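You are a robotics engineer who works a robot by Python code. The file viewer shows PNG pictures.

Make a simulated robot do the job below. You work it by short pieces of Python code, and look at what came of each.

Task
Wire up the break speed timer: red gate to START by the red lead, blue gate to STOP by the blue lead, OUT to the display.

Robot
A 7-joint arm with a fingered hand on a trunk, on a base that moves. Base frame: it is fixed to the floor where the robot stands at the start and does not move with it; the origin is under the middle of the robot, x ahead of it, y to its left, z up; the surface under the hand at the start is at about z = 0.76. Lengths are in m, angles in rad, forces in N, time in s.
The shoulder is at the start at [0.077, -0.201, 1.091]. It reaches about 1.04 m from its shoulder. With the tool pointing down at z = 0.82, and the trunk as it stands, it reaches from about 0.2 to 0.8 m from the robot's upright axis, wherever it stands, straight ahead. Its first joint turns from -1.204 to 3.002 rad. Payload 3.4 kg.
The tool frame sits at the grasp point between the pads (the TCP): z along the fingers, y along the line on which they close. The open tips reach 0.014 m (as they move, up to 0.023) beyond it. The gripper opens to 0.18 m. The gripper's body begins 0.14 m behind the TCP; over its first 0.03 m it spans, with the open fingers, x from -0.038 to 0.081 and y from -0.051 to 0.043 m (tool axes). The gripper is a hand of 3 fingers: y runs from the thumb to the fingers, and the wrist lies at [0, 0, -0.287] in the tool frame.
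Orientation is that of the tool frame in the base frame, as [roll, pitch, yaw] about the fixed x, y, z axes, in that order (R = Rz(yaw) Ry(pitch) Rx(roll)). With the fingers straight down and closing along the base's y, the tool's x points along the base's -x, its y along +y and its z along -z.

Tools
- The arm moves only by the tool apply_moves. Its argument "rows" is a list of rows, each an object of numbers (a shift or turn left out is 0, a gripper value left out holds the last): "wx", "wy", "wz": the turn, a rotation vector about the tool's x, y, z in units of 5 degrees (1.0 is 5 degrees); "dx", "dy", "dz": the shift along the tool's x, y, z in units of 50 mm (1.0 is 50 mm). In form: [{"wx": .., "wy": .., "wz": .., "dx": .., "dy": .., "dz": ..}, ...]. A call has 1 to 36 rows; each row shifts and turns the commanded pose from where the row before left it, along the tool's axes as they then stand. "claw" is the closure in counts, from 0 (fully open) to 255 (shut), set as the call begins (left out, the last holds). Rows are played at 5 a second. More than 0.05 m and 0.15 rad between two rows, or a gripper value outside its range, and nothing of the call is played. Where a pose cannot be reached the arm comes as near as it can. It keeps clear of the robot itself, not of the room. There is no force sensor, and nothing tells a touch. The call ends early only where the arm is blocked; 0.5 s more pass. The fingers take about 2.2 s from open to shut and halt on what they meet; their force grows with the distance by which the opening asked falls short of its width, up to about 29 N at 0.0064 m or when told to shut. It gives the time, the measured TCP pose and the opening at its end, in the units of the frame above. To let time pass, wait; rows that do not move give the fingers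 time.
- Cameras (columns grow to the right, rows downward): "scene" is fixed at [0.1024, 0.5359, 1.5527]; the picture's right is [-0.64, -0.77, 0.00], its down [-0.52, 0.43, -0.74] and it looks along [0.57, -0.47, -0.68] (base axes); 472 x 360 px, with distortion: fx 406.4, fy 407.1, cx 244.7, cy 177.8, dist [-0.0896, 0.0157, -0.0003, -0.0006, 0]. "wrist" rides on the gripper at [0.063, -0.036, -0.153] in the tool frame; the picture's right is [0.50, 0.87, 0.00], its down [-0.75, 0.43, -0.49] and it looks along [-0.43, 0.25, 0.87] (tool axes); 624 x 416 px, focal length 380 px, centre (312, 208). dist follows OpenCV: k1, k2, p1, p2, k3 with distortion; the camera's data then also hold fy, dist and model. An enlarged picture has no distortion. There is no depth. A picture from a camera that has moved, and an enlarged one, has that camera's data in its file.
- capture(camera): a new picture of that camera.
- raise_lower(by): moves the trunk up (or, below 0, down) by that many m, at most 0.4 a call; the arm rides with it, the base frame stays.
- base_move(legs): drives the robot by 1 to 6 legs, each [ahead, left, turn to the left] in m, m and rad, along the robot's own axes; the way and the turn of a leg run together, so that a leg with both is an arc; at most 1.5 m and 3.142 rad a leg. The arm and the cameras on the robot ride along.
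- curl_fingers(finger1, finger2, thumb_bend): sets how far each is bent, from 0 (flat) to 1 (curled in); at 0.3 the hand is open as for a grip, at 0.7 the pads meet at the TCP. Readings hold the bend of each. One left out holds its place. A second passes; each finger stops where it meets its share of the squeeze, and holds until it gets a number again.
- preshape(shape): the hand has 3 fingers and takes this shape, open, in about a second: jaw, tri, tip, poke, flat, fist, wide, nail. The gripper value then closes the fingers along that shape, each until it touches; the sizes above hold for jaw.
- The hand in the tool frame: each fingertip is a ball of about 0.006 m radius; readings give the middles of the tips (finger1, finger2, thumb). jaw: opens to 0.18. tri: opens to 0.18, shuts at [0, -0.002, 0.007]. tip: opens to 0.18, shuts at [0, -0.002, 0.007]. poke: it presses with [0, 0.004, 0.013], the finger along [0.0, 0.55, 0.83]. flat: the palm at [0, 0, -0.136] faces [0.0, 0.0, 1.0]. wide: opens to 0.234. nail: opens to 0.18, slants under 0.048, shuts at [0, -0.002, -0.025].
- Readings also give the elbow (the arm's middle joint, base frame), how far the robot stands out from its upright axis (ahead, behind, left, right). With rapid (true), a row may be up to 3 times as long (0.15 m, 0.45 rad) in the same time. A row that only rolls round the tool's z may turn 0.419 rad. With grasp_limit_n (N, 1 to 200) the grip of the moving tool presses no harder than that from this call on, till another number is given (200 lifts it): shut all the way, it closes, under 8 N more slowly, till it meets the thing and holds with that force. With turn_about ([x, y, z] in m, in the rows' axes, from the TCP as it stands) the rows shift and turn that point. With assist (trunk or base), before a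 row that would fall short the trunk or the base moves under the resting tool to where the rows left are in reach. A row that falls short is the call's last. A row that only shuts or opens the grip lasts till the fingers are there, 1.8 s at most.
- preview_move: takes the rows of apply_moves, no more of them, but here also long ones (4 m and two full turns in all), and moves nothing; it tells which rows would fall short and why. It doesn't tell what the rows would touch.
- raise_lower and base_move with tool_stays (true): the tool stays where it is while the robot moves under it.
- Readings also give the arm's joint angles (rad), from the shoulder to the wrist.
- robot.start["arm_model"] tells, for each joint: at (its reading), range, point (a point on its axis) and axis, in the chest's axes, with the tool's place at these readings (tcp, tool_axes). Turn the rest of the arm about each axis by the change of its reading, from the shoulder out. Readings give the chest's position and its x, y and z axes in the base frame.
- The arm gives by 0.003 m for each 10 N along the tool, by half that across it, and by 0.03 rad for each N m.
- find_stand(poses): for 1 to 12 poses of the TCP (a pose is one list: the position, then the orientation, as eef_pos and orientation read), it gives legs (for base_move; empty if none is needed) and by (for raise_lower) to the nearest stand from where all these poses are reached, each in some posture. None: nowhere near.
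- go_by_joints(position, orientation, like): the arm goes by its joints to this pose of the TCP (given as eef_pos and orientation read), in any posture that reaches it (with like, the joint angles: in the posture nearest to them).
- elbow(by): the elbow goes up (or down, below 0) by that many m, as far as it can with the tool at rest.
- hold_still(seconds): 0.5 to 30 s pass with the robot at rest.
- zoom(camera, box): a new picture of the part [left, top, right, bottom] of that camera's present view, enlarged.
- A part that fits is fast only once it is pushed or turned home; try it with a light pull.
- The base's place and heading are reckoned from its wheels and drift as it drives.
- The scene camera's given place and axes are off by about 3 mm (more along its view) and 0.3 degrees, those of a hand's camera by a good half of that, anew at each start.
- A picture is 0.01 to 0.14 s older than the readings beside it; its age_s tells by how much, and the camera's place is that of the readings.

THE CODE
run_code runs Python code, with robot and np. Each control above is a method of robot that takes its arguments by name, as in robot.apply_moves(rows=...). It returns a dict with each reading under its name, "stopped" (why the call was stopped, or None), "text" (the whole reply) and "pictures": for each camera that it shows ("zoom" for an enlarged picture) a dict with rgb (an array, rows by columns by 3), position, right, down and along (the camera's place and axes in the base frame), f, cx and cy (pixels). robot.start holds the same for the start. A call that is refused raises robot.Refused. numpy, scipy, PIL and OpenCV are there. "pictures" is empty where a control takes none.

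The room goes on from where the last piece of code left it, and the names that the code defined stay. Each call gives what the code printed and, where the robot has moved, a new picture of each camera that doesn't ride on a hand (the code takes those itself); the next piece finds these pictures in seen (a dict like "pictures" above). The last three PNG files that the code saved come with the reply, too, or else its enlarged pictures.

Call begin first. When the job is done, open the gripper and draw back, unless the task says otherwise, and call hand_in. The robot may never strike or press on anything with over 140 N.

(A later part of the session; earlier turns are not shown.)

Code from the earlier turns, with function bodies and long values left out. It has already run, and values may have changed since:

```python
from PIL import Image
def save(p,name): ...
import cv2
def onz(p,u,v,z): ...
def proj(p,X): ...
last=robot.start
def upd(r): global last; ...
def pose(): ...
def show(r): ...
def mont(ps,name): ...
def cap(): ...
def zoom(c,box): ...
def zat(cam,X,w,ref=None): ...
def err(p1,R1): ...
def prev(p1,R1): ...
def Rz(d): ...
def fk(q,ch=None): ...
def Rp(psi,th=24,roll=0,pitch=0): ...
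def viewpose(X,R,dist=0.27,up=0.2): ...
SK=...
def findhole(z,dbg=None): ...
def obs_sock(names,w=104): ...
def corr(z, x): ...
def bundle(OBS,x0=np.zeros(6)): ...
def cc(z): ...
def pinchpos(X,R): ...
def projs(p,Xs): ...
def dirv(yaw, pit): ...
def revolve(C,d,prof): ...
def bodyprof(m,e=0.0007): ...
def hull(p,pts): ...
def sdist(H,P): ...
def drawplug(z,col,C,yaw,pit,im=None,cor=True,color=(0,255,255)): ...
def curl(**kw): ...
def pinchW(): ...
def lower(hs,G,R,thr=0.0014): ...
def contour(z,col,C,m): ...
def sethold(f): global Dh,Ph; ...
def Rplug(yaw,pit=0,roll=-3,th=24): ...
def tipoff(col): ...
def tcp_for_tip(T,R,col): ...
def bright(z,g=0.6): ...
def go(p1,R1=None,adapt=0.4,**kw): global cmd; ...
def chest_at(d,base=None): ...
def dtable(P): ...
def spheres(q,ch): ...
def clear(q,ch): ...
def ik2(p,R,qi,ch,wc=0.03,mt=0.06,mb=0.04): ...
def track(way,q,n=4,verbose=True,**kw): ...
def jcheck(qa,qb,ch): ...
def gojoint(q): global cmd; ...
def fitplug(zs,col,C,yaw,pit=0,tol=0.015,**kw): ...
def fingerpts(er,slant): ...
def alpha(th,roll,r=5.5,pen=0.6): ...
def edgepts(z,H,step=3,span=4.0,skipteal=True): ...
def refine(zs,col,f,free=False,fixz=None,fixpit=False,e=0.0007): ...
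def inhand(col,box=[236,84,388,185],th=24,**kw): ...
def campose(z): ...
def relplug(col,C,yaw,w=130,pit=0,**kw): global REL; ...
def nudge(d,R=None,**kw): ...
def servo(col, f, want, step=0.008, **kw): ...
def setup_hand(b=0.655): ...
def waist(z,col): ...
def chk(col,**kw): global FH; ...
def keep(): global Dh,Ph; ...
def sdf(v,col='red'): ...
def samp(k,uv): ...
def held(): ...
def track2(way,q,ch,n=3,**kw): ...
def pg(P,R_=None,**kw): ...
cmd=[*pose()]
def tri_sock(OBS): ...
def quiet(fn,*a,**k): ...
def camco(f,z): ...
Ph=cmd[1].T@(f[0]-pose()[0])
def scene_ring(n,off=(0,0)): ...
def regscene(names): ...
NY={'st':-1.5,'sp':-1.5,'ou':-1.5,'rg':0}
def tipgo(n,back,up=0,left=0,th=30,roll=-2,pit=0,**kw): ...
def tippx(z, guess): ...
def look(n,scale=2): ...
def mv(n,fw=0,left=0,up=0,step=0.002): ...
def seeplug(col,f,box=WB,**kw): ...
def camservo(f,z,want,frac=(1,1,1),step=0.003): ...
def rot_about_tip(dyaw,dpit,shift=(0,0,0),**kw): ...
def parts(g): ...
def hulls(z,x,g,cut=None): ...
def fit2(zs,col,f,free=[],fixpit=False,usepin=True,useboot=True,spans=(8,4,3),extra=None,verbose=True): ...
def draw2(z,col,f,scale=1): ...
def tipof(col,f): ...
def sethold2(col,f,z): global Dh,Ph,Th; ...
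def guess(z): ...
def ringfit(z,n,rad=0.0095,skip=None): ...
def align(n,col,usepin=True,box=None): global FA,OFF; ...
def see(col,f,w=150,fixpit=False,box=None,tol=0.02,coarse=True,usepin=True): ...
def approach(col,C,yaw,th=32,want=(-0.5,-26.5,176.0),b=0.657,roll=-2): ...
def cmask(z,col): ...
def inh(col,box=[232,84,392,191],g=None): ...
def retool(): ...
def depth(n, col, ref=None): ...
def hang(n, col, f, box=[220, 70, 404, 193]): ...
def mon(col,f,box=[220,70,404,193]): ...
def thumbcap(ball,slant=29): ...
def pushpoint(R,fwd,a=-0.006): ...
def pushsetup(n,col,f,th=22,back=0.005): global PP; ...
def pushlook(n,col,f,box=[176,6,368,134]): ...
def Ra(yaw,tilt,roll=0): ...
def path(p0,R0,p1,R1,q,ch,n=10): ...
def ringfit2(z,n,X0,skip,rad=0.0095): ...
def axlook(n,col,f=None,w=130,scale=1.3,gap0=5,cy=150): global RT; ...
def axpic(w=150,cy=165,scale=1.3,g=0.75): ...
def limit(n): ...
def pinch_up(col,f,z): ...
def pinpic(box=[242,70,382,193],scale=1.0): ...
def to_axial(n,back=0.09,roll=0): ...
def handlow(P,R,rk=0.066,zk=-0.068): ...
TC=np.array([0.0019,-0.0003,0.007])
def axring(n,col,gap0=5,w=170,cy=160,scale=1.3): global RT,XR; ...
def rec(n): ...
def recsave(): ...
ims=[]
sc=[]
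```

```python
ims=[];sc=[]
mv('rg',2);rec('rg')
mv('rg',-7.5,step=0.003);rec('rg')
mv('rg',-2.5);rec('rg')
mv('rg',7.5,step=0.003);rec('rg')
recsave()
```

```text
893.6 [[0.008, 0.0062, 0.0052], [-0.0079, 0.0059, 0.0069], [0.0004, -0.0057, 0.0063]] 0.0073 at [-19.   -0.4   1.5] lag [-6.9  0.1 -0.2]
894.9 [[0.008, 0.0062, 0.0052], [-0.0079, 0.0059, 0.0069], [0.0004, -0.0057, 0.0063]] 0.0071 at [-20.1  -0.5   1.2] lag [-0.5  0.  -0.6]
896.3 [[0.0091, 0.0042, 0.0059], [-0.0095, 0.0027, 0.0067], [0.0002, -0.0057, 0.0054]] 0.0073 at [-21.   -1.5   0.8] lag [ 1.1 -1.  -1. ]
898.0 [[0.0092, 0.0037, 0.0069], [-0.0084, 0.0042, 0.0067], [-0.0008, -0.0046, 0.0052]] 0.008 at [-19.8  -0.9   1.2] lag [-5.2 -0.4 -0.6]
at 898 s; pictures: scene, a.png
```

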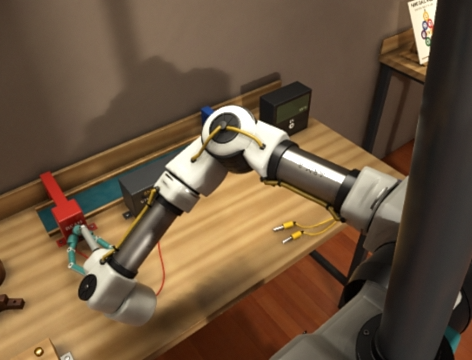

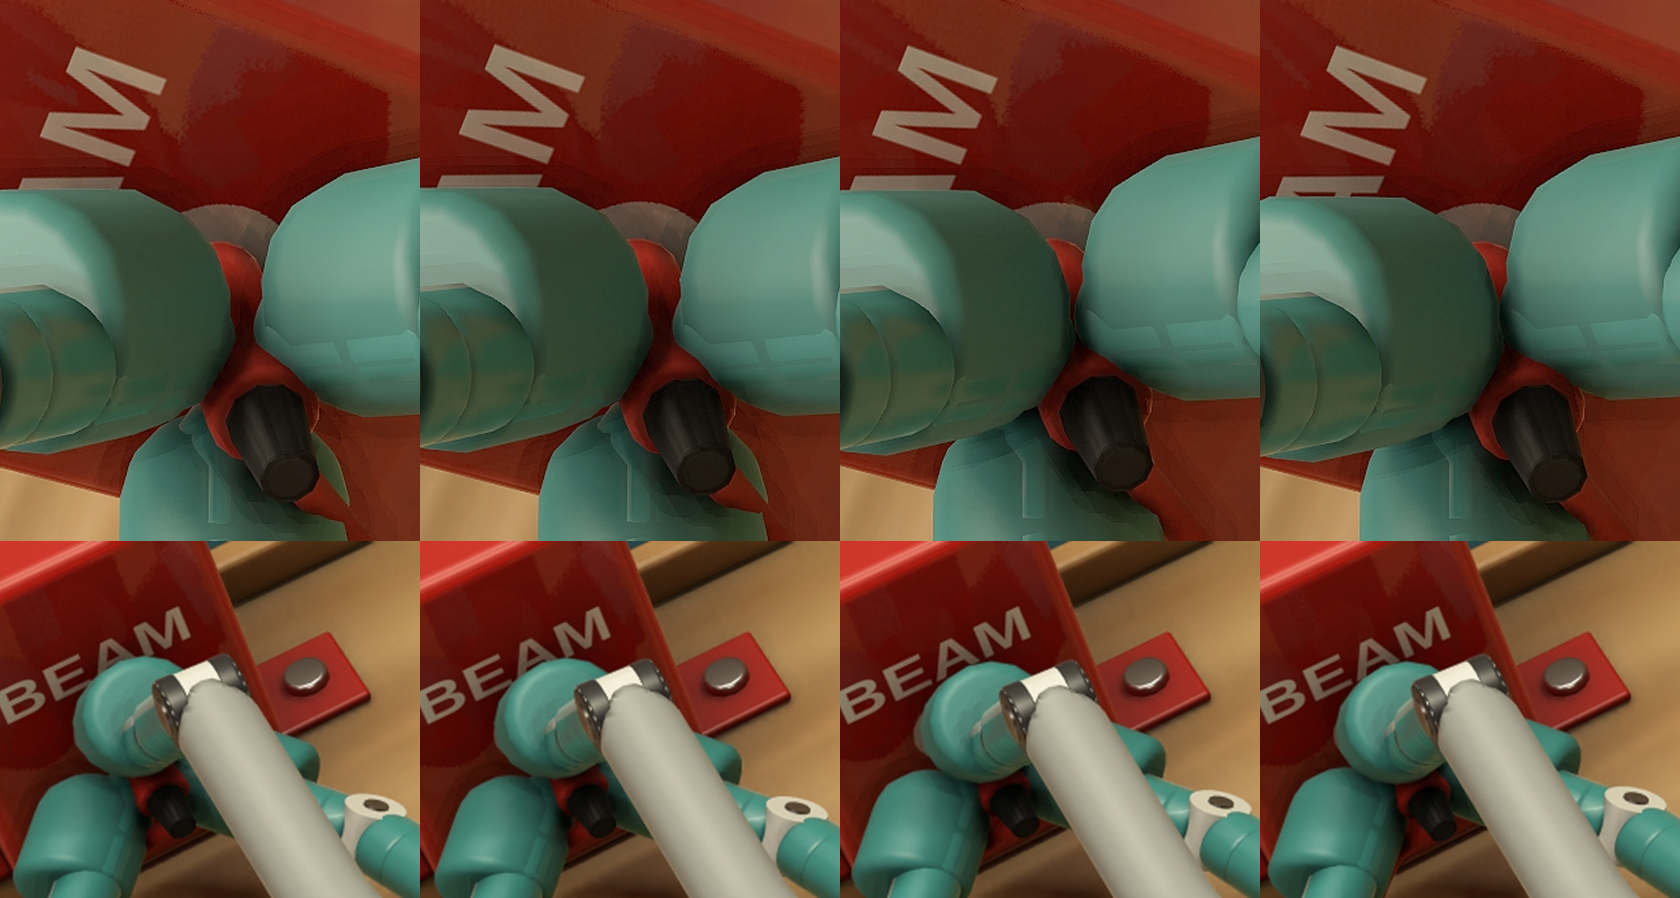

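```python
mv('rg',-5.5,step=0.003)
upd(robot.apply_moves(rows=[{}]*4,claw=210));upd(robot.hold_still(seconds=0.5))
mv('rg',-15,0,4,step=0.004);im0=axring('rg','red',0)
mv('rg',-20,0,10,step=0.005)
go(cmd[0]+[-0.015,0,0.06],Ra(0,18,0),step=0.012,quiet=True)
mont([im0,zat('scene',SK['rg']-[0.02,0,0.003],50)],'a.png');save(cap(),'b.png')
```

```text
903.5 ring-tips [30.7  0.2 -5.7] ring [0.8531 0.4362 0.8075] res 0.21 lag [-2.1 -2.  -0.6] w 0.0325
at 907 s; pictures: scene, a.png, b.png
```

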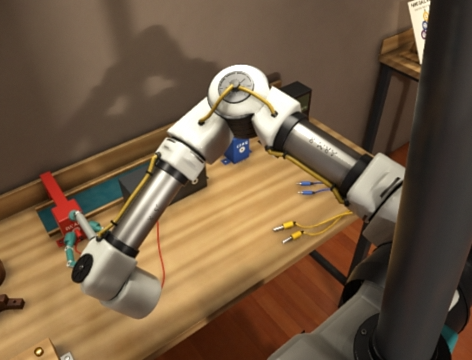

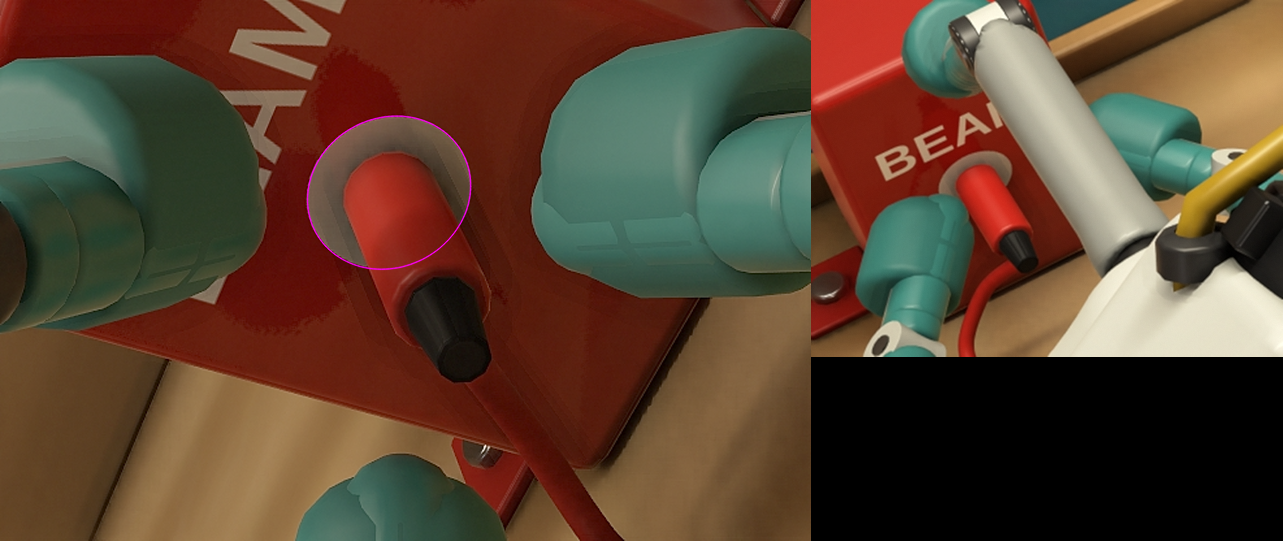

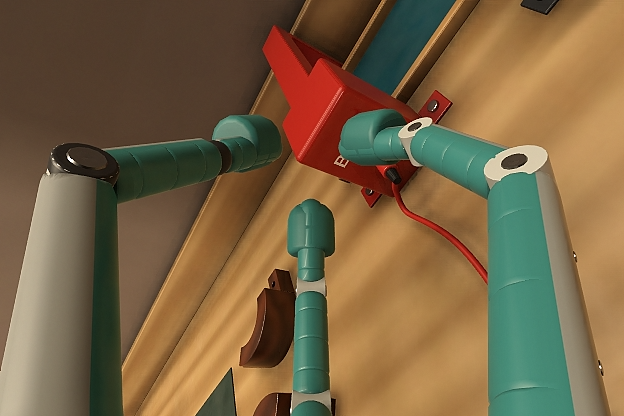

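```python
go([0.74,0.40,0.94],Ra(0,25,0),step=0.02,quiet=True)
R=Rp(0,28,0);print(prev([0.66,0.30,0.96],R).split('\n')[0])
go([0.66,0.30,0.96],R,step=0.03)
upd(robot.preshape(shape='tri'));quiet(curl,finger1=0.35,finger2=0.35,thumb_bend=0.35)
r=upd(robot.base_move(legs=[[0,-0.30,0]]));cmd=[*pose()];print(r['text'])
save(cap(),'a.png')
```

```text
every row is in reach
at [0.6603 0.2999 0.9594] err mm [ 0.3 -0.1 -0.6] deg [ 0.18  0.2  -0.15] w 0.0325
time_s: 916.5
eef_pos: [0.656, 0.0163, 0.9599]
orientation: [-2.899, -0.425, -0.58]
width: 0.1326
shape: fingers
bend: [0.35, 0.35, 0.34]
fingertips: [[0.0724, 0.0417, 0.0083], [-0.0738, 0.0427, 0.0082], [0.0006, -0.0862, 0.0085]]
joint angles: [2.34, 0.429, -1.957, 1.957, -1.576, 1.22, 0.449]
elbow: [0.4657, -0.3267, 1.3272]
trunk travel left (down, up): [-0.235, 0.307]
robot x, y, heading: [0.108, 0.0145, -0.014]
stands out: [0.601, 0.285, 0.26, 0.396]
chest position: [0.1539, 0.0253, 1.1283]
chest axes: [[0.9892, -0.014, -0.1457], [0.0126, 0.9999, -0.0106], [0.1458, 0.0086, 0.9893]]
at 916 s; pictures: scene, a.png
```

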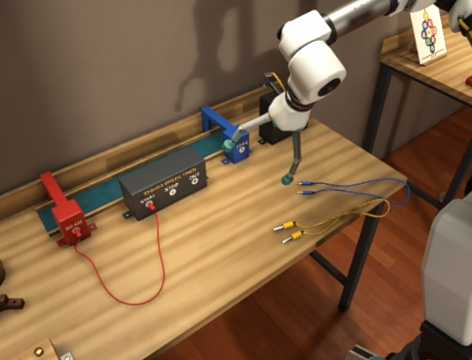

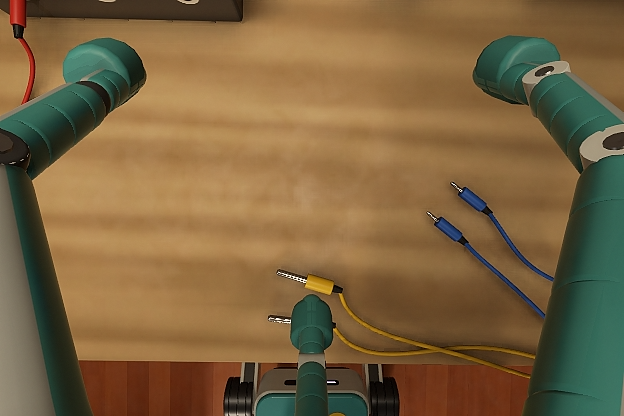

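```python
z=zoom('scene',[330,160,430,236]);im=cv2.resize(np.asarray(z['rgb']).astype(np.uint8),None,fx=2,fy=2,interpolation=cv2.INTER_CUBIC);Image.fromarray(im).save('a.png')
R=Rp(0,28,0)
P=viewpose([0.53,-0.22,0.765],R,0.36,0.15);print(P,prev(P,R).split('\n')[0])
go(P,R,step=0.03);c=cap();save(c,'b.png');show(last)
```

```text
[ 0.4957 -0.219   0.9534] would fall short: row 6 (row 6: joint 4 at its end (1 is at the shoulder); short by 0.037 m and 0.0 rad; the last pose is in reach with the trunk moved by -0.1 m; with assist the robot looks for a place from which the rows are in reach)
at [ 0.5137 -0.2089  0.9502] err mm [18.  10.1 -3.2] deg [ 0.34  0.17 -0.02] w 0.1326
!!! SHORT ['out of reach, approached as far as the arm can: row 10 (row 10: joint 4 at its end (1 is at the shoulder); short by 0.029 m and 0.0 rad)']
{'time_s': 920.5, 'eef_pos': [0.5137, -0.2089, 0.9502], 'orientation': [-2.878, -0.413, -0.581], 'width': 0.1326, 'bend': [0.35, 0.35, 0.34], 'fingertips': [[0.0724, 0.0417, 0.0083], [-0.0738, 0.0427, 0.0082], [0.0006, -0.0862, 0.0085]], 'joint angles': [2.833, 1.211, -2.372, 2.517, -1.606, 1.272, 0.168]}
at 921 s; pictures: scene, a.png, b.png
```

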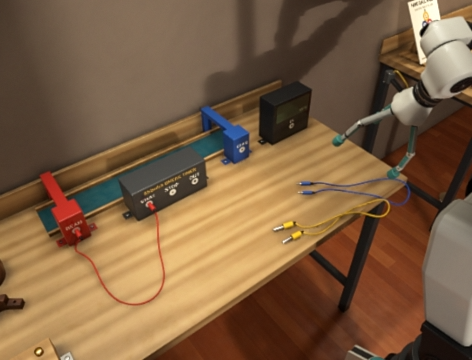

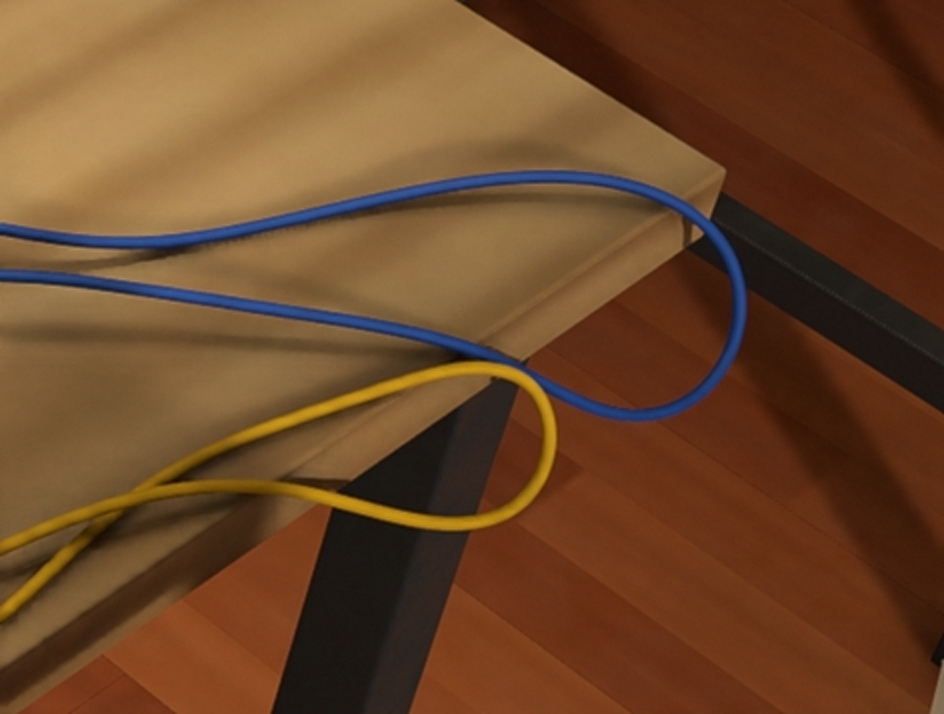

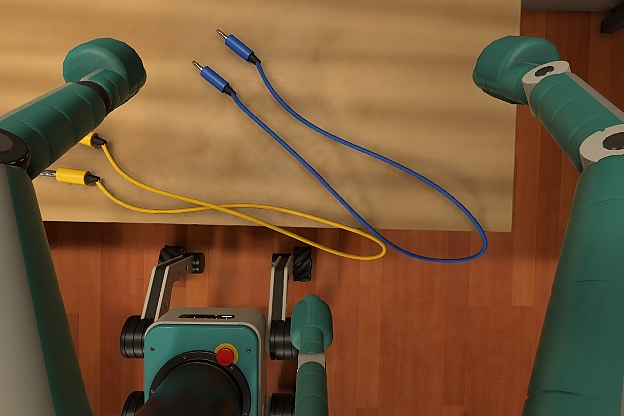

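```python
save(zat('wrist',[0.47,-0.26,0.765],130,c),'a.png')
print([np.round(onz(cc(c),u,v,0.7685),4) for u,v in ((219,31),(256,61),(194,63),(232,93))] if 1 else '')
SK['bg']=np.array([0.855,-0.075,0.807]);SK['di']=np.array([0.82,-0.27,0.807]);NY['bg']=0;NY['di']=0
def safego(P,R,**kw):
    t=prev(P,R)
    if 'every row is in reach' not in t: print('NOT IN REACH',t[:300]);return None
    return go(P,R,**kw)
R=Rp(0,45,0);P=viewpose((SK['bg']+SK['di'])/2,R,0.32,0.12);print(P)
safego([0.62,-0.17,0.95],Rp(0,35,0),step=0.03,quiet=True)
safego(P,R,step=0.03);upd(robot.hold_still(seconds=0.5));c=cap();save(c,'b.png')
print([proj(cc(c),SK[n]) for n in ('bg','di')])
```

```text
[array([ 0.6586, -0.1237,  0.7685]), array([ 0.6309, -0.1578,  0.7685]), array([ 0.6295, -0.1001,  0.7685]), array([ 0.6017, -0.1353,  0.7685])]
[ 0.7743 -0.1716  0.9441]
at [ 0.7751 -0.169   0.9455] err mm [0.8 2.6 1.4] deg [ 0.11  0.28 -0.09] w 0.1326
[array([200.7595, 147.1805]), array([430.6112, 184.6606])]
at 926 s; pictures: scene, a.png, b.png
```

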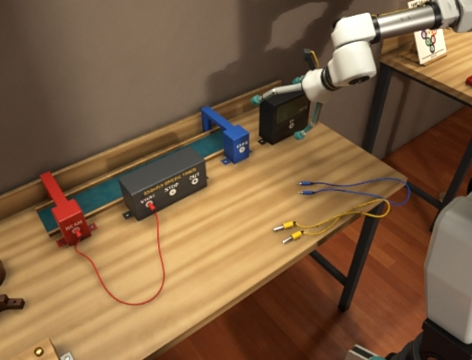

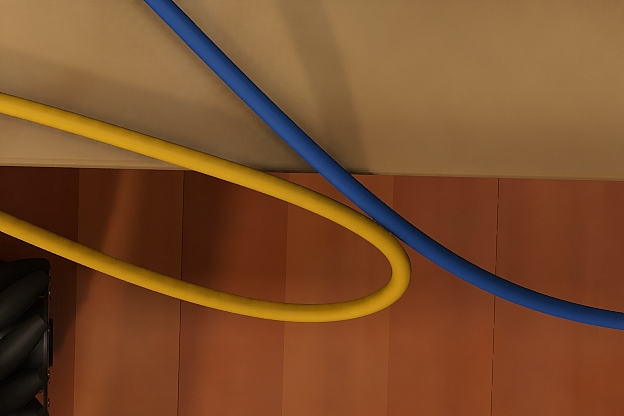

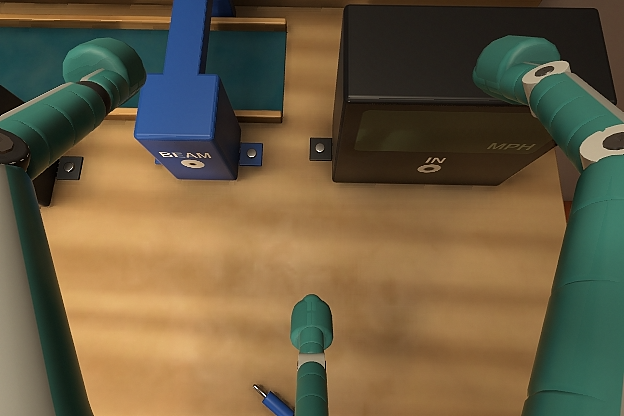

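```python
SK['bg']=onz(cc(c),193,164,0.807);SK['di']=onz(cc(c),429,168,0.807);print(SK['bg'],SK['di'])
OBS=[];CAPS=[]
CAPS.append(obs_sock(['bg','di']))
for X,yaw,lean,dist in (((SK['bg']+SK['di'])/2,0,65,0.36),(SK['di'],18,58,0.32),(SK['bg'],-15,58,0.30),(SK['bg'],15,50,0.30),(SK['sp']-[0,0.04,0],20,55,0.32),(SK['sp']-[0,0.04,0],-5,45,0.30)):
    R=Rp(yaw,lean,0);P=viewpose(X,R,dist,0.1)
    P[2]=max(P[2],0.93);print(P)
    if safego(P,R,step=0.03,quiet=True) is None: continue
    upd(robot.hold_still(seconds=0.5));CAPS.append(obs_sock(['bg','di','sp','ou']))
new=tri_sock(OBS)
mont(CAPS[1:4],'a.png');mont(CAPS[4:],'b.png')
```

```text
[ 0.8395 -0.0695  0.807 ] [ 0.8349 -0.2699  0.807 ]
[('bg', array([315.6, 197.1]), array([316.1, 199.6]), array([ 48.3, 144.3]), array([13. , 36.4])), ('di', array([306.6, 198.7]), array([306. , 201.2]), array([ 46. , 139.5]), array([21.3, 60.6]))]
[ 0.7094 -0.1688  0.9487]
[('bg', array([320.3, 204.3]), array([319.9, 206.3]), array([ 76.9, 127.4]), array([18.3, 30.8])), ('di', array([309.6, 203.8]), array([309.1, 205.9]), array([ 76.5, 126.4]), array([30.7, 50.5]))]
[ 0.7516 -0.296   0.93  ]
[('di', array([307.9, 197.9]), array([306.3, 200. ]), array([ 69.5, 134.5]), array([30. , 56.1]))]
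[ 0.7663 -0.049   0.93  ]
[('bg', array([313.3, 196.9]), array([313.7, 199.2]), array([ 73.2, 139.4]), array([19.6, 36.1])), ('di', array([313.2, 194.5]), array([313.6, 196.8]), array([ 53.1, 149.7]), array([24.1, 63.7])), ('ou', array([315.7, 188. ]), array([315.8, 190.8]), array([ 63. , 179.9]), array([24.7, 70.1]))]
[ 0.7808 -0.0844  0.93  ]
[('bg', array([308.1, 186.6]), array([307.4, 189.2]), array([ 58.7, 142.2]), array([15.6, 36.6])), ('sp', array([521., 322.]), array([520. , 324.4]), array([ 32.6, 154. ]), array([18.5, 77.1])), ('ou', array([310.2, 182.2]), array([308.9, 184.4]), array([ 35.8, 159.3]), array([15.3, 64.3]))]
[0.7412 0.1158 0.9359]
[('sp', array([284., 206.]), array([282.7, 208.2]), array([ 59.6, 134.2]), array([15.2, 33.6])), ('ou', array([302.1, 186.6]), array([300.4, 188.6]), array([ 65.6, 138.1]), array([25.8, 54.3]))]
[0.7674 0.1477 0.93  ]
[('sp', array([295.5, 208.4]), array([295.2, 211.1]), array([ 51. , 146.9]), array([12.2, 34.9])), ('ou', array([310.4, 181.1]), array([309.9, 183.9]), array([ 51. , 146.5]), array([19.5, 56.3]))]
bg [ 0.84   -0.0693  0.8068] [0.0003, 0.0008, 0.0009, 0.0014]
di [ 0.8337 -0.27    0.8081] [0.0005, 0.0009, 0.0003, 0.0005]
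ou [0.8138 0.1158 0.8091] [0.0008, 0.0011, 0.0009, 0.0006]
sp [0.8557 0.2039 0.7144] [0.0101, 0.0174, 0.0077]
at 942 s; pictures: scene, a.png, b.png
```

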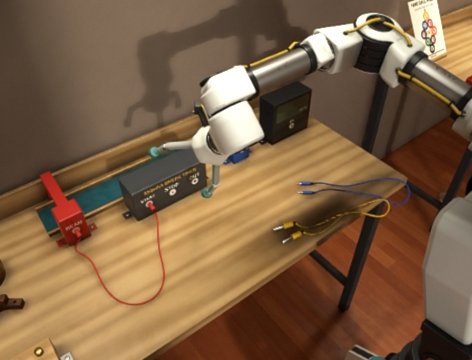

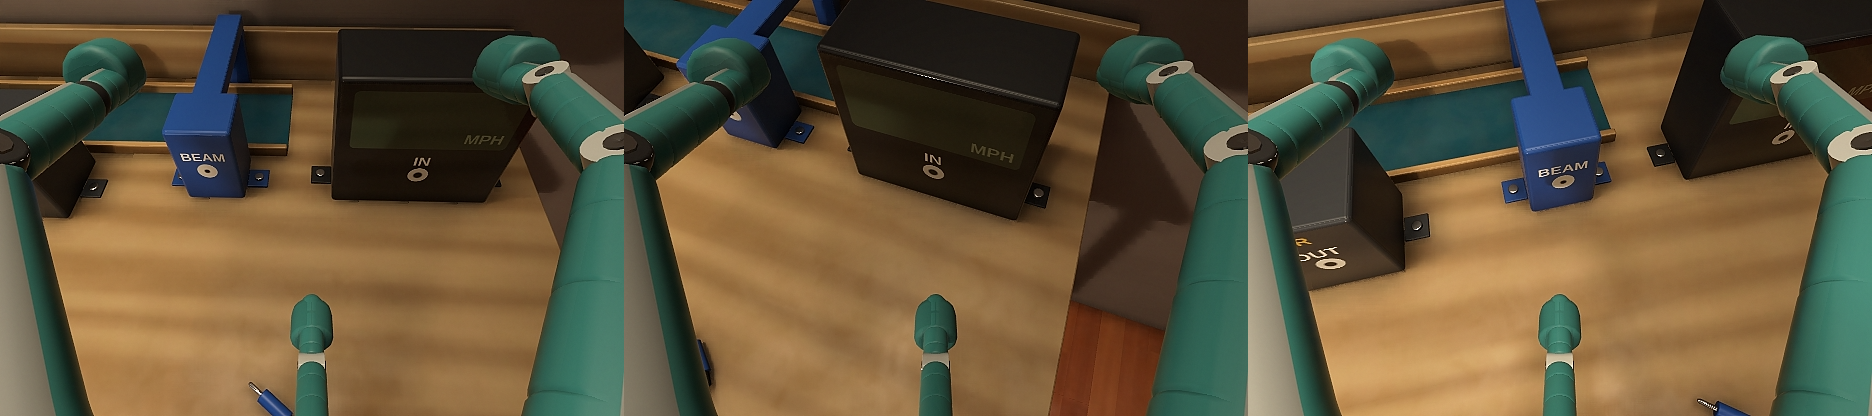

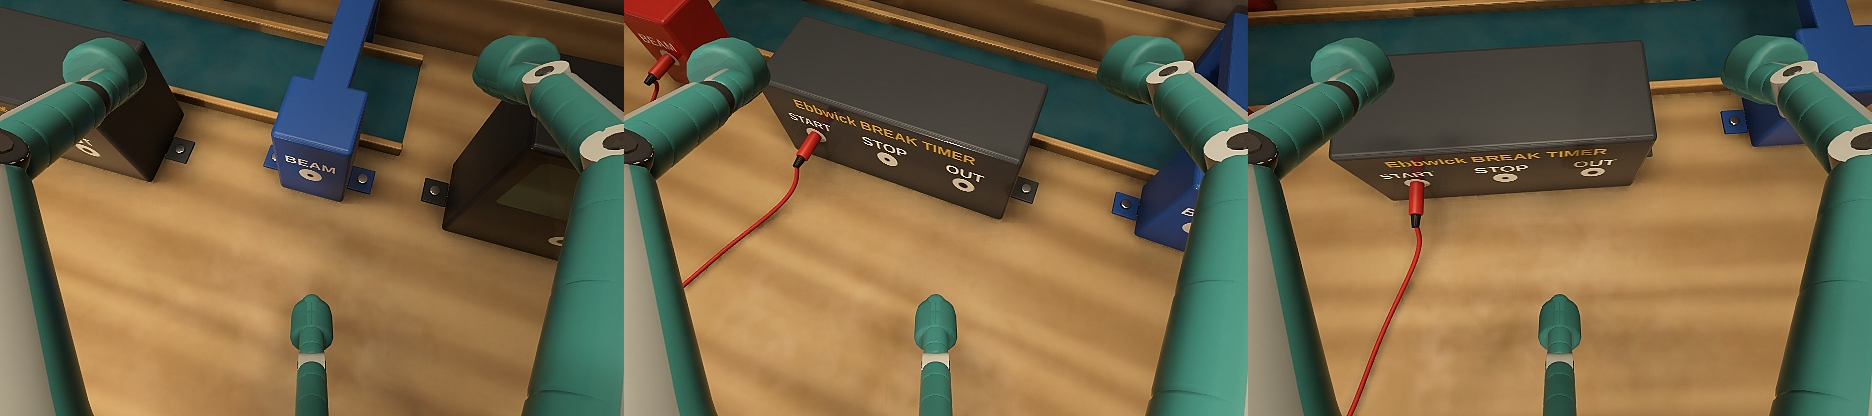

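```python
OBS=[o for o in OBS if not(o[0]=='sp' and o[2][0]>500)]
SK.update(tri_sock(OBS))
def edgeyaw(c,a,b,z=0.763):
    A,B=onz(cc(c),*a,z),onz(cc(c),*b,z);d=A-B;return np.round(A,3),np.round(B,3),round(np.degrees(np.arctan2(d[1],d[0]))-90,1)
print('di',edgeyaw(CAPS[0],(333,182),(501,185)),edgeyaw(CAPS[1],(333,199),(485,202)),edgeyaw(CAPS[2],(236,175),(392,218)))
print('bg',edgeyaw(CAPS[0],(135,137),(213,139),0.84),edgeyaw(CAPS[1],(191,196),(244,197)),edgeyaw(CAPS[3],(285,211),(345,203)),edgeyaw(CAPS[4],(281,188),(343,200)))
print('rail',edgeyaw(CAPS[0],(0,17),(286,18),0.775))
print('timer',edgeyaw(CAPS[6],(113,203),(384,184)),edgeyaw(CAPS[5],(178,146),(376,218)),np.degrees(np.arctan2(*(SK['sp']-SK['ou'])[1::-1]))-90)
B1=np.array([0.641,-0.1455,0.7685])
print(prev(pinchpos(B1+[0,0,0.1],Rp(51,32,-2)),Rp(51,32,-2)))
```

```text
bg [ 0.84   -0.0693  0.8068] [0.0003, 0.0008, 0.0009, 0.0014]
di [ 0.8337 -0.27    0.8081] [0.0005, 0.0009, 0.0003, 0.0005]
ou [0.8138 0.1158 0.8091] [0.0008, 0.0011, 0.0009, 0.0006]
sp [0.8159 0.1857 0.808 ] [0.0007, 0.0007]
di (array([ 0.838, -0.191,  0.763]), array([ 0.834, -0.352,  0.763]), np.float64(-1.4)) (array([ 0.838, -0.192,  0.763]), array([ 0.834, -0.35 ,  0.763]), np.float64(-1.5)) (array([ 0.837, -0.192,  0.763]), array([ 0.837, -0.349,  0.763]), np.float64(0.0))
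bg (array([ 0.849, -0.034,  0.84 ]), array([ 0.847, -0.095,  0.84 ]), np.float64(-1.9)) (array([ 0.842, -0.042,  0.763]), array([ 0.841, -0.098,  0.763]), np.float64(-1.4)) (array([ 0.843, -0.042,  0.763]), array([ 0.836, -0.098,  0.763]), np.float64(-6.2)) (array([ 0.841, -0.04 ,  0.763]), array([ 0.844, -0.098,  0.763]), np.float64(2.9))
rail (array([1.02 , 0.159, 0.775]), array([ 1.017, -0.144,  0.775]), np.float64(-0.7))
timer (array([0.821, 0.323, 0.763]), array([0.817, 0.075, 0.763]), np.float64(-1.1)) (array([0.825, 0.292, 0.763]), array([0.816, 0.078, 0.763]), np.float64(-2.4)) -1.7226693629424545
every row is in reach
fingertips at the last pose, as now bent (base frame): [[0.716, -0.17, 0.891], [0.593, -0.21, 0.821], [0.602, -0.077, 0.886]]
at 942 s; pictures: scene
```

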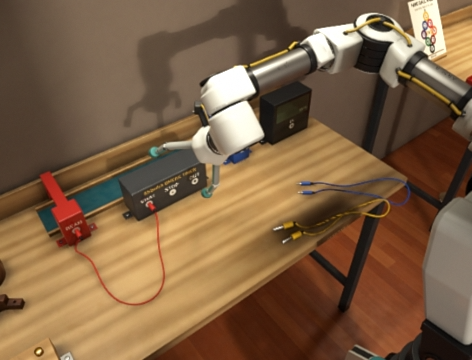

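```python
for n in ('bg','di','sp','ou','st'): NY[n]=-1.5
B1=np.array([0.6419,-0.1443,0.7685])
safego([0.68,-0.02,0.93],Rp(20,35,0),step=0.03,quiet=True)
R=Rp(51,32,-2);safego(pinchpos(B1+[0,0,0.1],R),R,step=0.03);show(last)
setup_hand(0.63)
print(prev(pinchpos(B1,R),R))
pg(B1+[0,0,0.045],R,step=0.015);upd(robot.hold_still(seconds=0.5))
f,z=see('blue',(B1,51,0),w=180,fixpit=True)
mont([draw2(z,'blue',f,1.3),cap()],'a.png')
```

```text
at [ 0.6372 -0.1513  0.8722] err mm [1.5 0.4 0.9] deg [-0.03 -0.3  -0.11] w 0.1326
{'time_s': 947.0, 'eef_pos': [0.6372, -0.1513, 0.8722], 'orientation': [-2.874, -0.501, 0.307], 'width': 0.1326, 'bend': [0.35, 0.35, 0.34], 'fingertips': [[0.0724, 0.0417, 0.0083], [-0.0738, 0.0427, 0.0082], [0.0006, -0.0862, 0.0085]], 'joint angles': [1.792, 1.237, -1.709, 2.082, -1.583, 0.949, -1.114]}
bend [0.64, 0.74, 0.63] tips [[0.0191, 0.0097, 0.0068], [-0.007, 0.0039, -0.025], [-0.0003, -0.0201, 0.0064]] gap 0.0236
every row is in reach
fingertips at the last pose, as now bent (base frame): [[0.656, -0.154, 0.772], [0.621, -0.168, 0.789], [0.628, -0.131, 0.771]]
at [ 0.635  -0.1538  0.8171] err mm [-0.7 -2.1  0.8] deg [ 0.06 -0.27 -0.17] w 0.0228
959.6 cam [ -5.  -25.7 221.3] yaw 51.2 pit 0.0 at [ 0.6435 -0.1414  0.7699] gap 26.2
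at 960 s; pictures: scene, a.png
```

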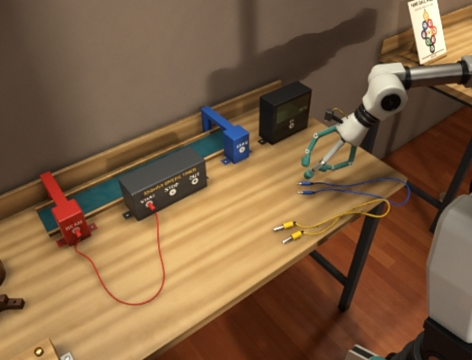

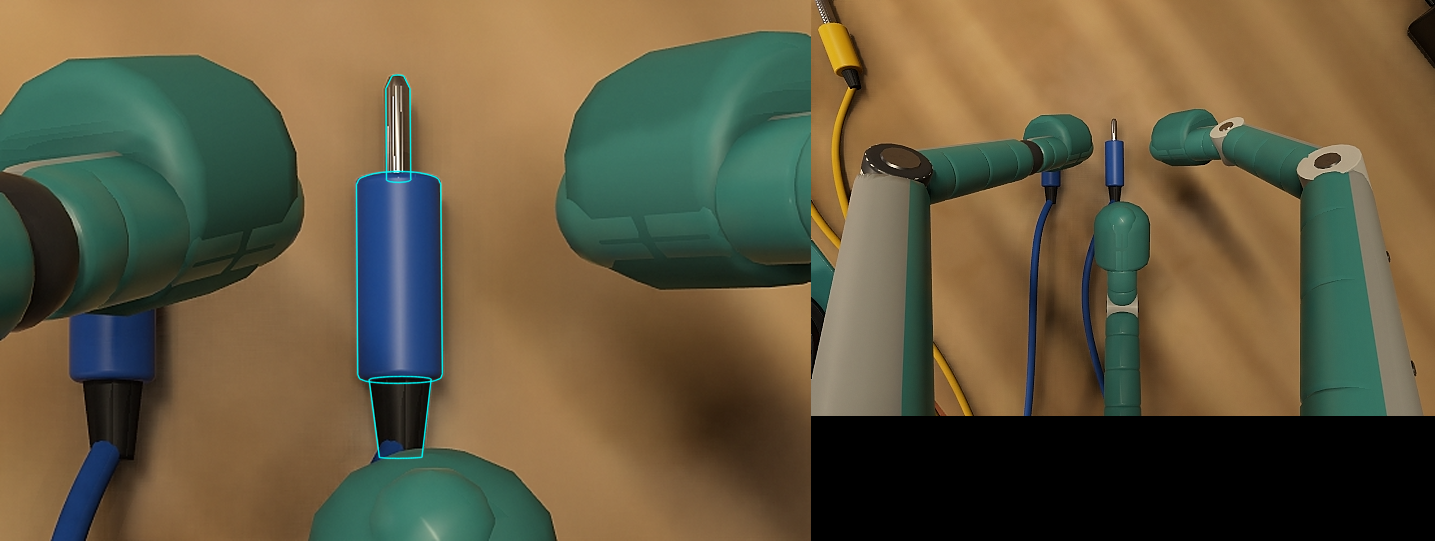

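```python
f,z=approach('blue',f[0],f[1],b=0.66)
mont([draw2(z,'blue',f,1.3),zat('scene',f[0],50)],'a.png');print(np.round(err(*cmd)[0]*1000,1))
```

```text
961.3 cam [ -3.8 -21.6 221.7] yaw 51.4 pit 0.0 at [ 0.6424 -0.1407  0.7691] gap 26.2
963.1 cam [ -1.5 -22.5 202.5] yaw 51.2 pit 0.0 at [ 0.6418 -0.1428  0.7685] gap 15.4
963.7 cam [ -2.1 -21.2 203.3] yaw 51.3 pit 0.0 at [ 0.6425 -0.1429  0.7683] gap 15.4
964.9 cam [ -1.1 -26.5 188. ] yaw 51.3 pit 0.0 at [ 0.643  -0.1416  0.768 ] gap 15.4
965.7 cam [ -0.1 -26.5 180.4] yaw 51.3 pit 0.0 at [ 0.6433 -0.1423  0.7676] gap 15.4
966.3 cam [ -1.2 -25.8 177.3] yaw 51.2 pit 0.0 at [ 0.643  -0.1413  0.7682] gap 15.4
[1.6 0.5 0.9]
at 966 s; pictures: scene, a.png
```

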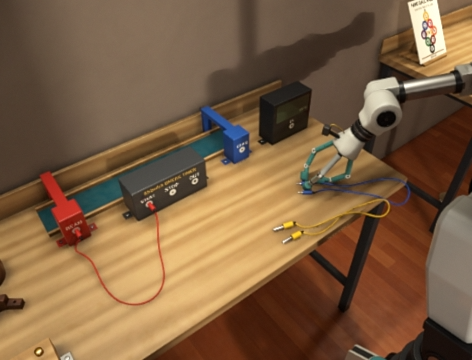

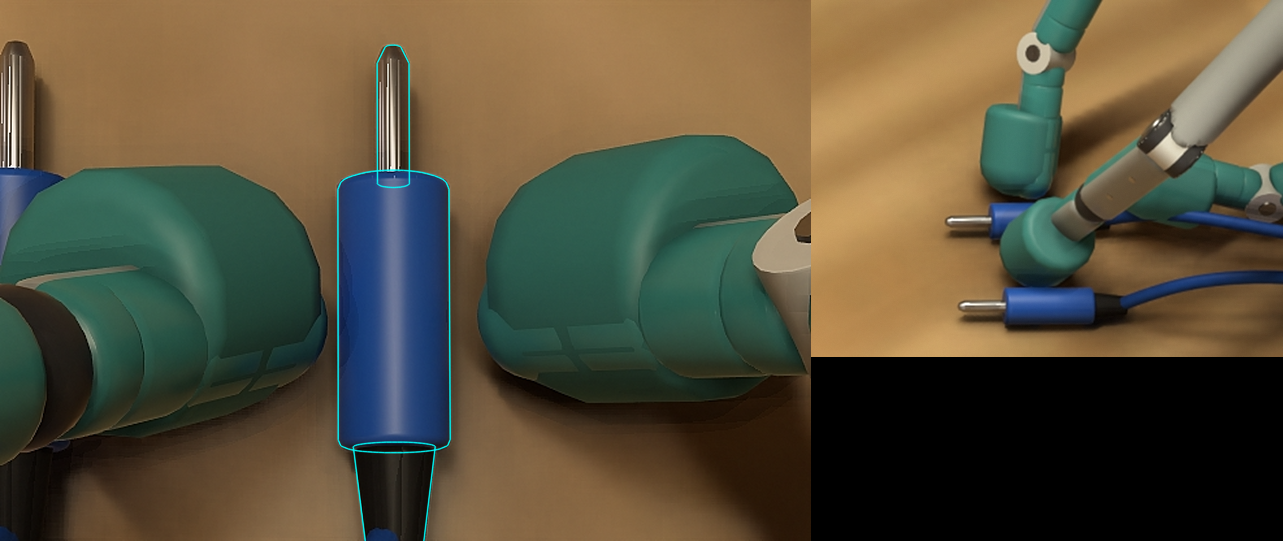

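```python
camservo(f,z,[-0.3,-26.5,176.0]);upd(robot.hold_still(seconds=0.5))
f,z=see('blue',f,w=170,fixpit=True)
b,z=pinch_up('blue',f,z)
```

```text
move [-1.1  0.1 -1.4]
967.5 cam [  0.3 -27.2 175.9] yaw 51.3 pit 0.0 at [ 0.6426 -0.1409  0.7691] gap 15.4
[[0.0139, 0.008, 0.0073], [-0.007, 0.0039, -0.025], [-0.0001, -0.0155, 0.0074]]
973.2 body: cam [ -0.9 -27.1 177.3] yaw 52.5 pit 1.2 | with pin: cam [ -0.9 -27.  177.1] yaw 52.6 pit 1.9 gap 8.5 waist (68, 279, 144, 362)
974.9 body: cam [ -1.  -27.2 177.8] yaw 47.8 pit 2.7 | with pin: cam [ -1.  -27.2 177.8] yaw 47.7 pit 1.2 gap 9.0 waist (74, 275, 145, 361)
976.7 body: cam [ -1.  -27.2 177.6] yaw 47.7 pit 4.2 | with pin: cam [ -1. -27. 177.] yaw 47.5 pit 2.4 gap 9.0 waist (73, 284, 144, 362)
at 977 s; pictures: scene, a.png
```

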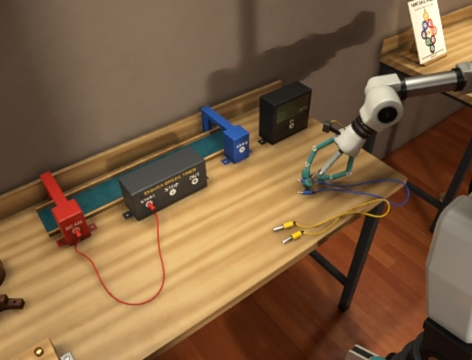

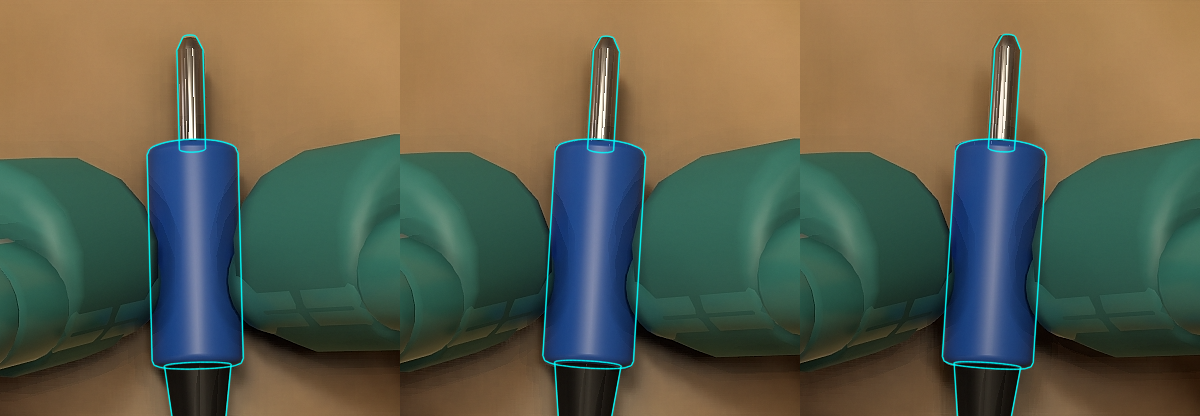

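```python
def carry(col,C,yaw,th=32,roll=-2,step=0.005,astep=0.035,pit=0):
    R=Rplug(yaw,pit,roll,th);r=go(np.array(C)-R@Ph,R,step=step,astep=astep,quiet=True);upd(robot.hold_still(seconds=0.5))
    b,z=inh(col);return b,z
def sc_lead(box=[250,130,430,267]): return zoom('scene',box)
ims=[];ss=[]
for C,y in (((0.665,-0.118,0.781),46),((0.69,-0.097,0.781),40)):
    b,z=carry('blue',C,y);ims.append(draw2(z,'blue',b)[:,110:510]);ss.append(sc_lead())
    if camco(b,z)[2]>179.5: print('slipping');break
mont(ims,'a.png');mont(ss,'b.png')
```

```text
979.2 body: cam [ -1.  -27.2 177.6] yaw 46.6 pit 4.6 | with pin: cam [ -1.  -27.2 177.9] yaw 46.1 pit -6.8 gap 9.0 waist (73, 274, 144, 363)
981.5 body: cam [ -1.  -27.2 177.7] yaw 41.5 pit 8.8 | with pin: cam [ -1.  -26.7 175.2] yaw 40.6 pit -9.1 gap 9.0 waist (72, 280, 145, 363)
at 981 s; pictures: scene, a.png, b.png
```

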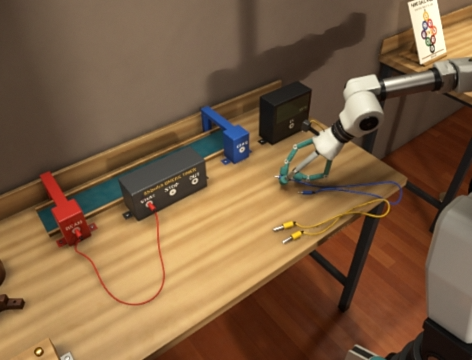

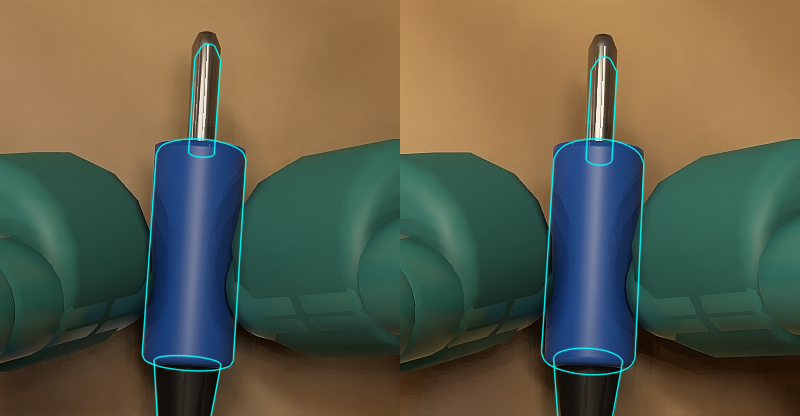

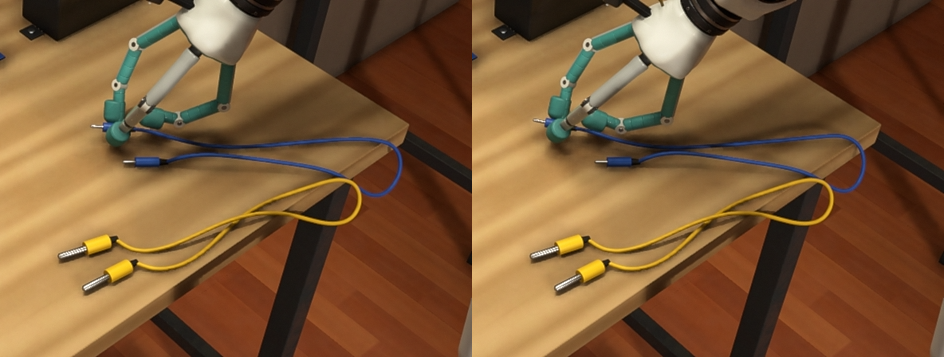

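```python
def inh(col,box=[232,84,392,191],g=None):
    z=zoom('wrist',box);g=g or guess(z)
    g=quiet(fitplug,[z],col,g[0],g[1],g[2],tol=0.015,fixpit=True)
    a=fit2([z],col,g,useboot=False,usepin=False,spans=(6,4,3),verbose=False)
    b=fit2([z],col,a,useboot=False,spans=(5,3,3),verbose=False);t=last['fingertips']
    if abs(a[2]-b[2])>4 or abs(a[1]-b[1])>1.5: b=a
    print(last['time_s'],'body: cam',np.round(camco(a,z),1),'yaw',round(a[1],1),'pit',round(a[2],1),'| with pin: cam',np.round(camco(b,z),1),'yaw',round(b[1],1),'pit',round(b[2],1),'gap',round(np.linalg.norm(np.array(t[0])-t[2])*1000-12,1))
    sethold2(col,b,z);return b,z
b,z=inh('blue',g=(b[0],41,9));ims=[draw2(z,'blue',b)[:,110:510]];ss=[]
for C,y in (((0.72,-0.082,0.783),28),((0.755,-0.072,0.787),14)):
    b,z=carry('blue',C,y);ims.append(draw2(z,'blue',b)[:,110:510]);ss.append(sc_lead([220,120,420,272]))
    if camco(b,z)[2]>179.5: print('slipping');break
mont(ims,'a.png');mont(ss,'b.png')
```

```text
981.5 body: cam [ -1.  -27.2 177.8] yaw 41.5 pit 8.8 | with pin: cam [ -1.  -27.  177.2] yaw 41.3 pit 7.6 gap 9.0
984.2 body: cam [ -1.1 -27.3 178. ] yaw 29.7 pit 4.5 | with pin: cam [ -1.1 -27.1 177.1] yaw 29.8 pit 6.2 gap 9.0
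988.5 body: cam [ -1.1 -27.6 178.4] yaw 19.0 pit 5.6 | with pin: cam [ -1.1 -27.6 178.4] yaw 19.0 pit 5.6 gap 9.0
at 989 s; pictures: scene, a.png, b.png
```

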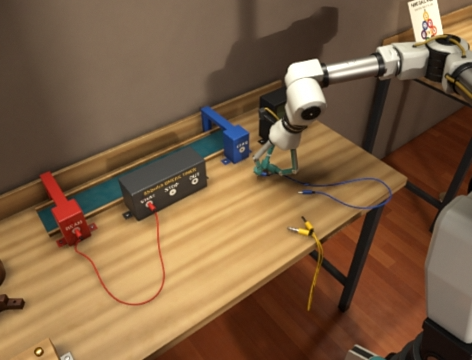

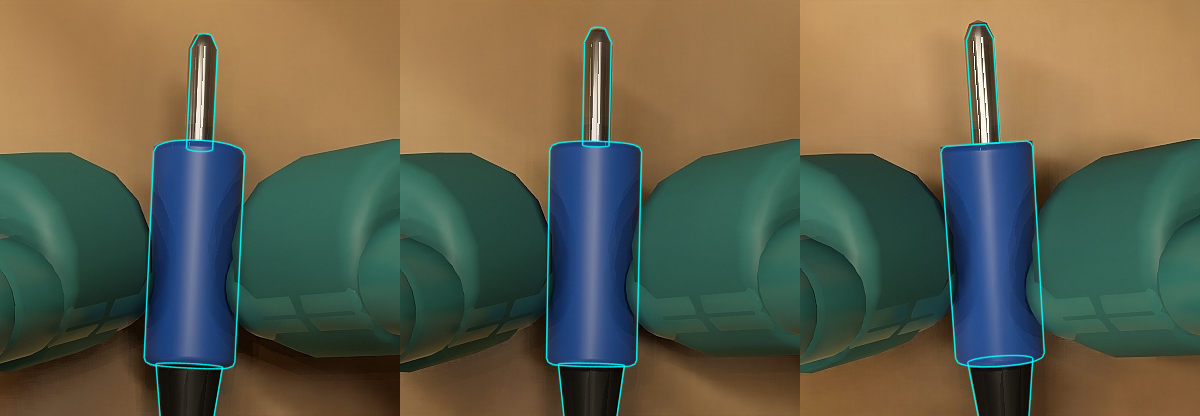

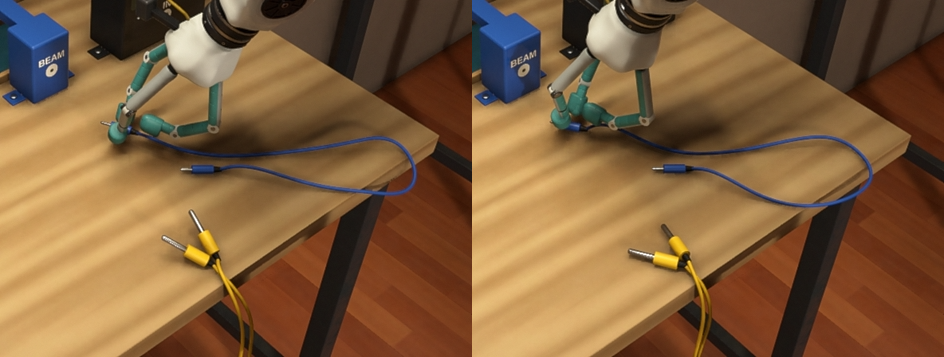

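```python
z1=zoom('scene',[275,200,345,253]);upd(robot.hold_still(seconds=0.5));z2=zoom('scene',[275,200,345,253]);z3=zoom('scene',[230,190,400,320])
mont([z1,z2,z3],'a.png');print(last['time_s'])
print(np.abs(np.asarray(z1['rgb']).astype(float)-z2['rgb']).mean())
```

```text
989.5
0.8867207900109196
at 990 s; pictures: scene, a.png
```

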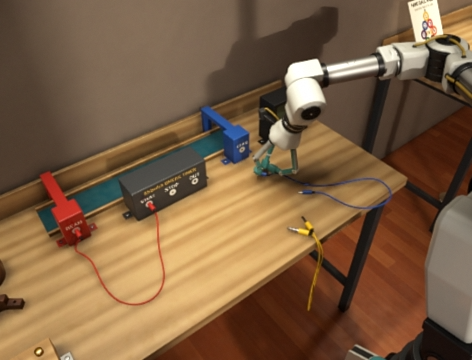

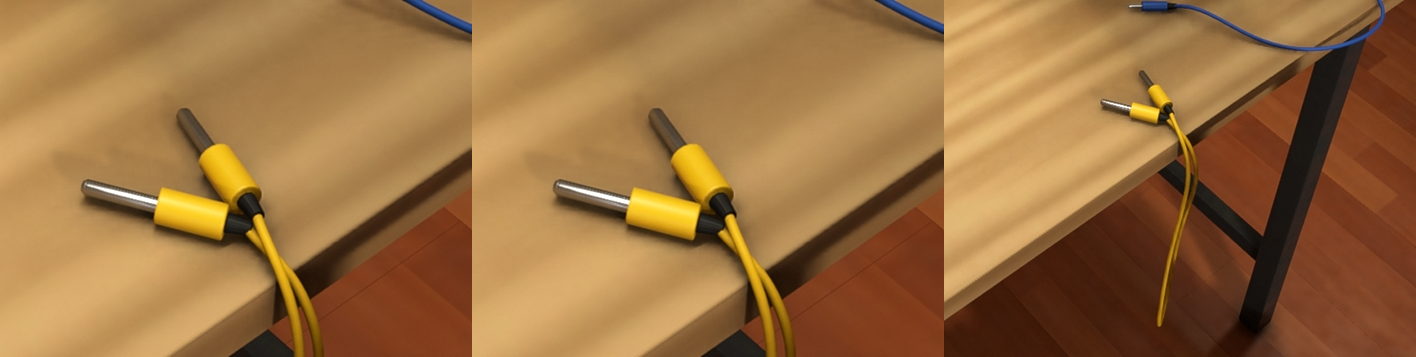

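```python
YREF=z2;YT=last['time_s']
def ycreep():
    z=zoom('scene',[275,200,345,253])
    def cen(z):
        a=np.asarray(z['rgb']).astype(float);m=((a[...,0]>150)&(a[...,2]<0.3*a[...,0])&(a[...,1]>0.65*a[...,0])).astype(np.uint8);m=cv2.morphologyEx(m,cv2.MORPH_OPEN,np.ones((17,17),np.uint8))
        ys,xs=np.nonzero(m);return np.array([xs.mean(),ys.mean(),len(xs)]) if len(xs) else np.zeros(3)
    print('yellow shift px (2.5/mm)',np.round(cen(z)-cen(YREF),1),'after',round(last['time_s']-YT,1));return z
ims=[]
for C,y in (((0.775,-0.068,0.780),6),((0.792,-0.066,0.776),-3)):
    b,z=carry('blue',C,y,pit=2);ims.append(draw2(z,'blue',b)[:,110:510])
    if camco(b,z)[2]>180: print('slipping');break
ycreep();show(last);print(b)
mont(ims,'a.png');mont([sc_lead([220,120,420,272]),cap()],'b.png')
```

```text
Traceback (most recent call last):
  File "code189", line 3, in carry
    b,z=inh(col);return b,z
        ~~~^^^^^
  File "code190", line 3, in inh
    g=quiet(fitplug,[z],col,g[0],g[1],g[2],tol=0.015,fixpit=True)
  File "code82", line 4, in quiet
    with contextlib.redirect_stdout(io.StringIO()): return fn(*a,**k)
                                                           ~~^^^^^^^^
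  File "code46", line 12, in fitplug
    raise Exception('fit far from guess')
Exception: fit far from guess
at 992 s; pictures: scene, bad.png
```

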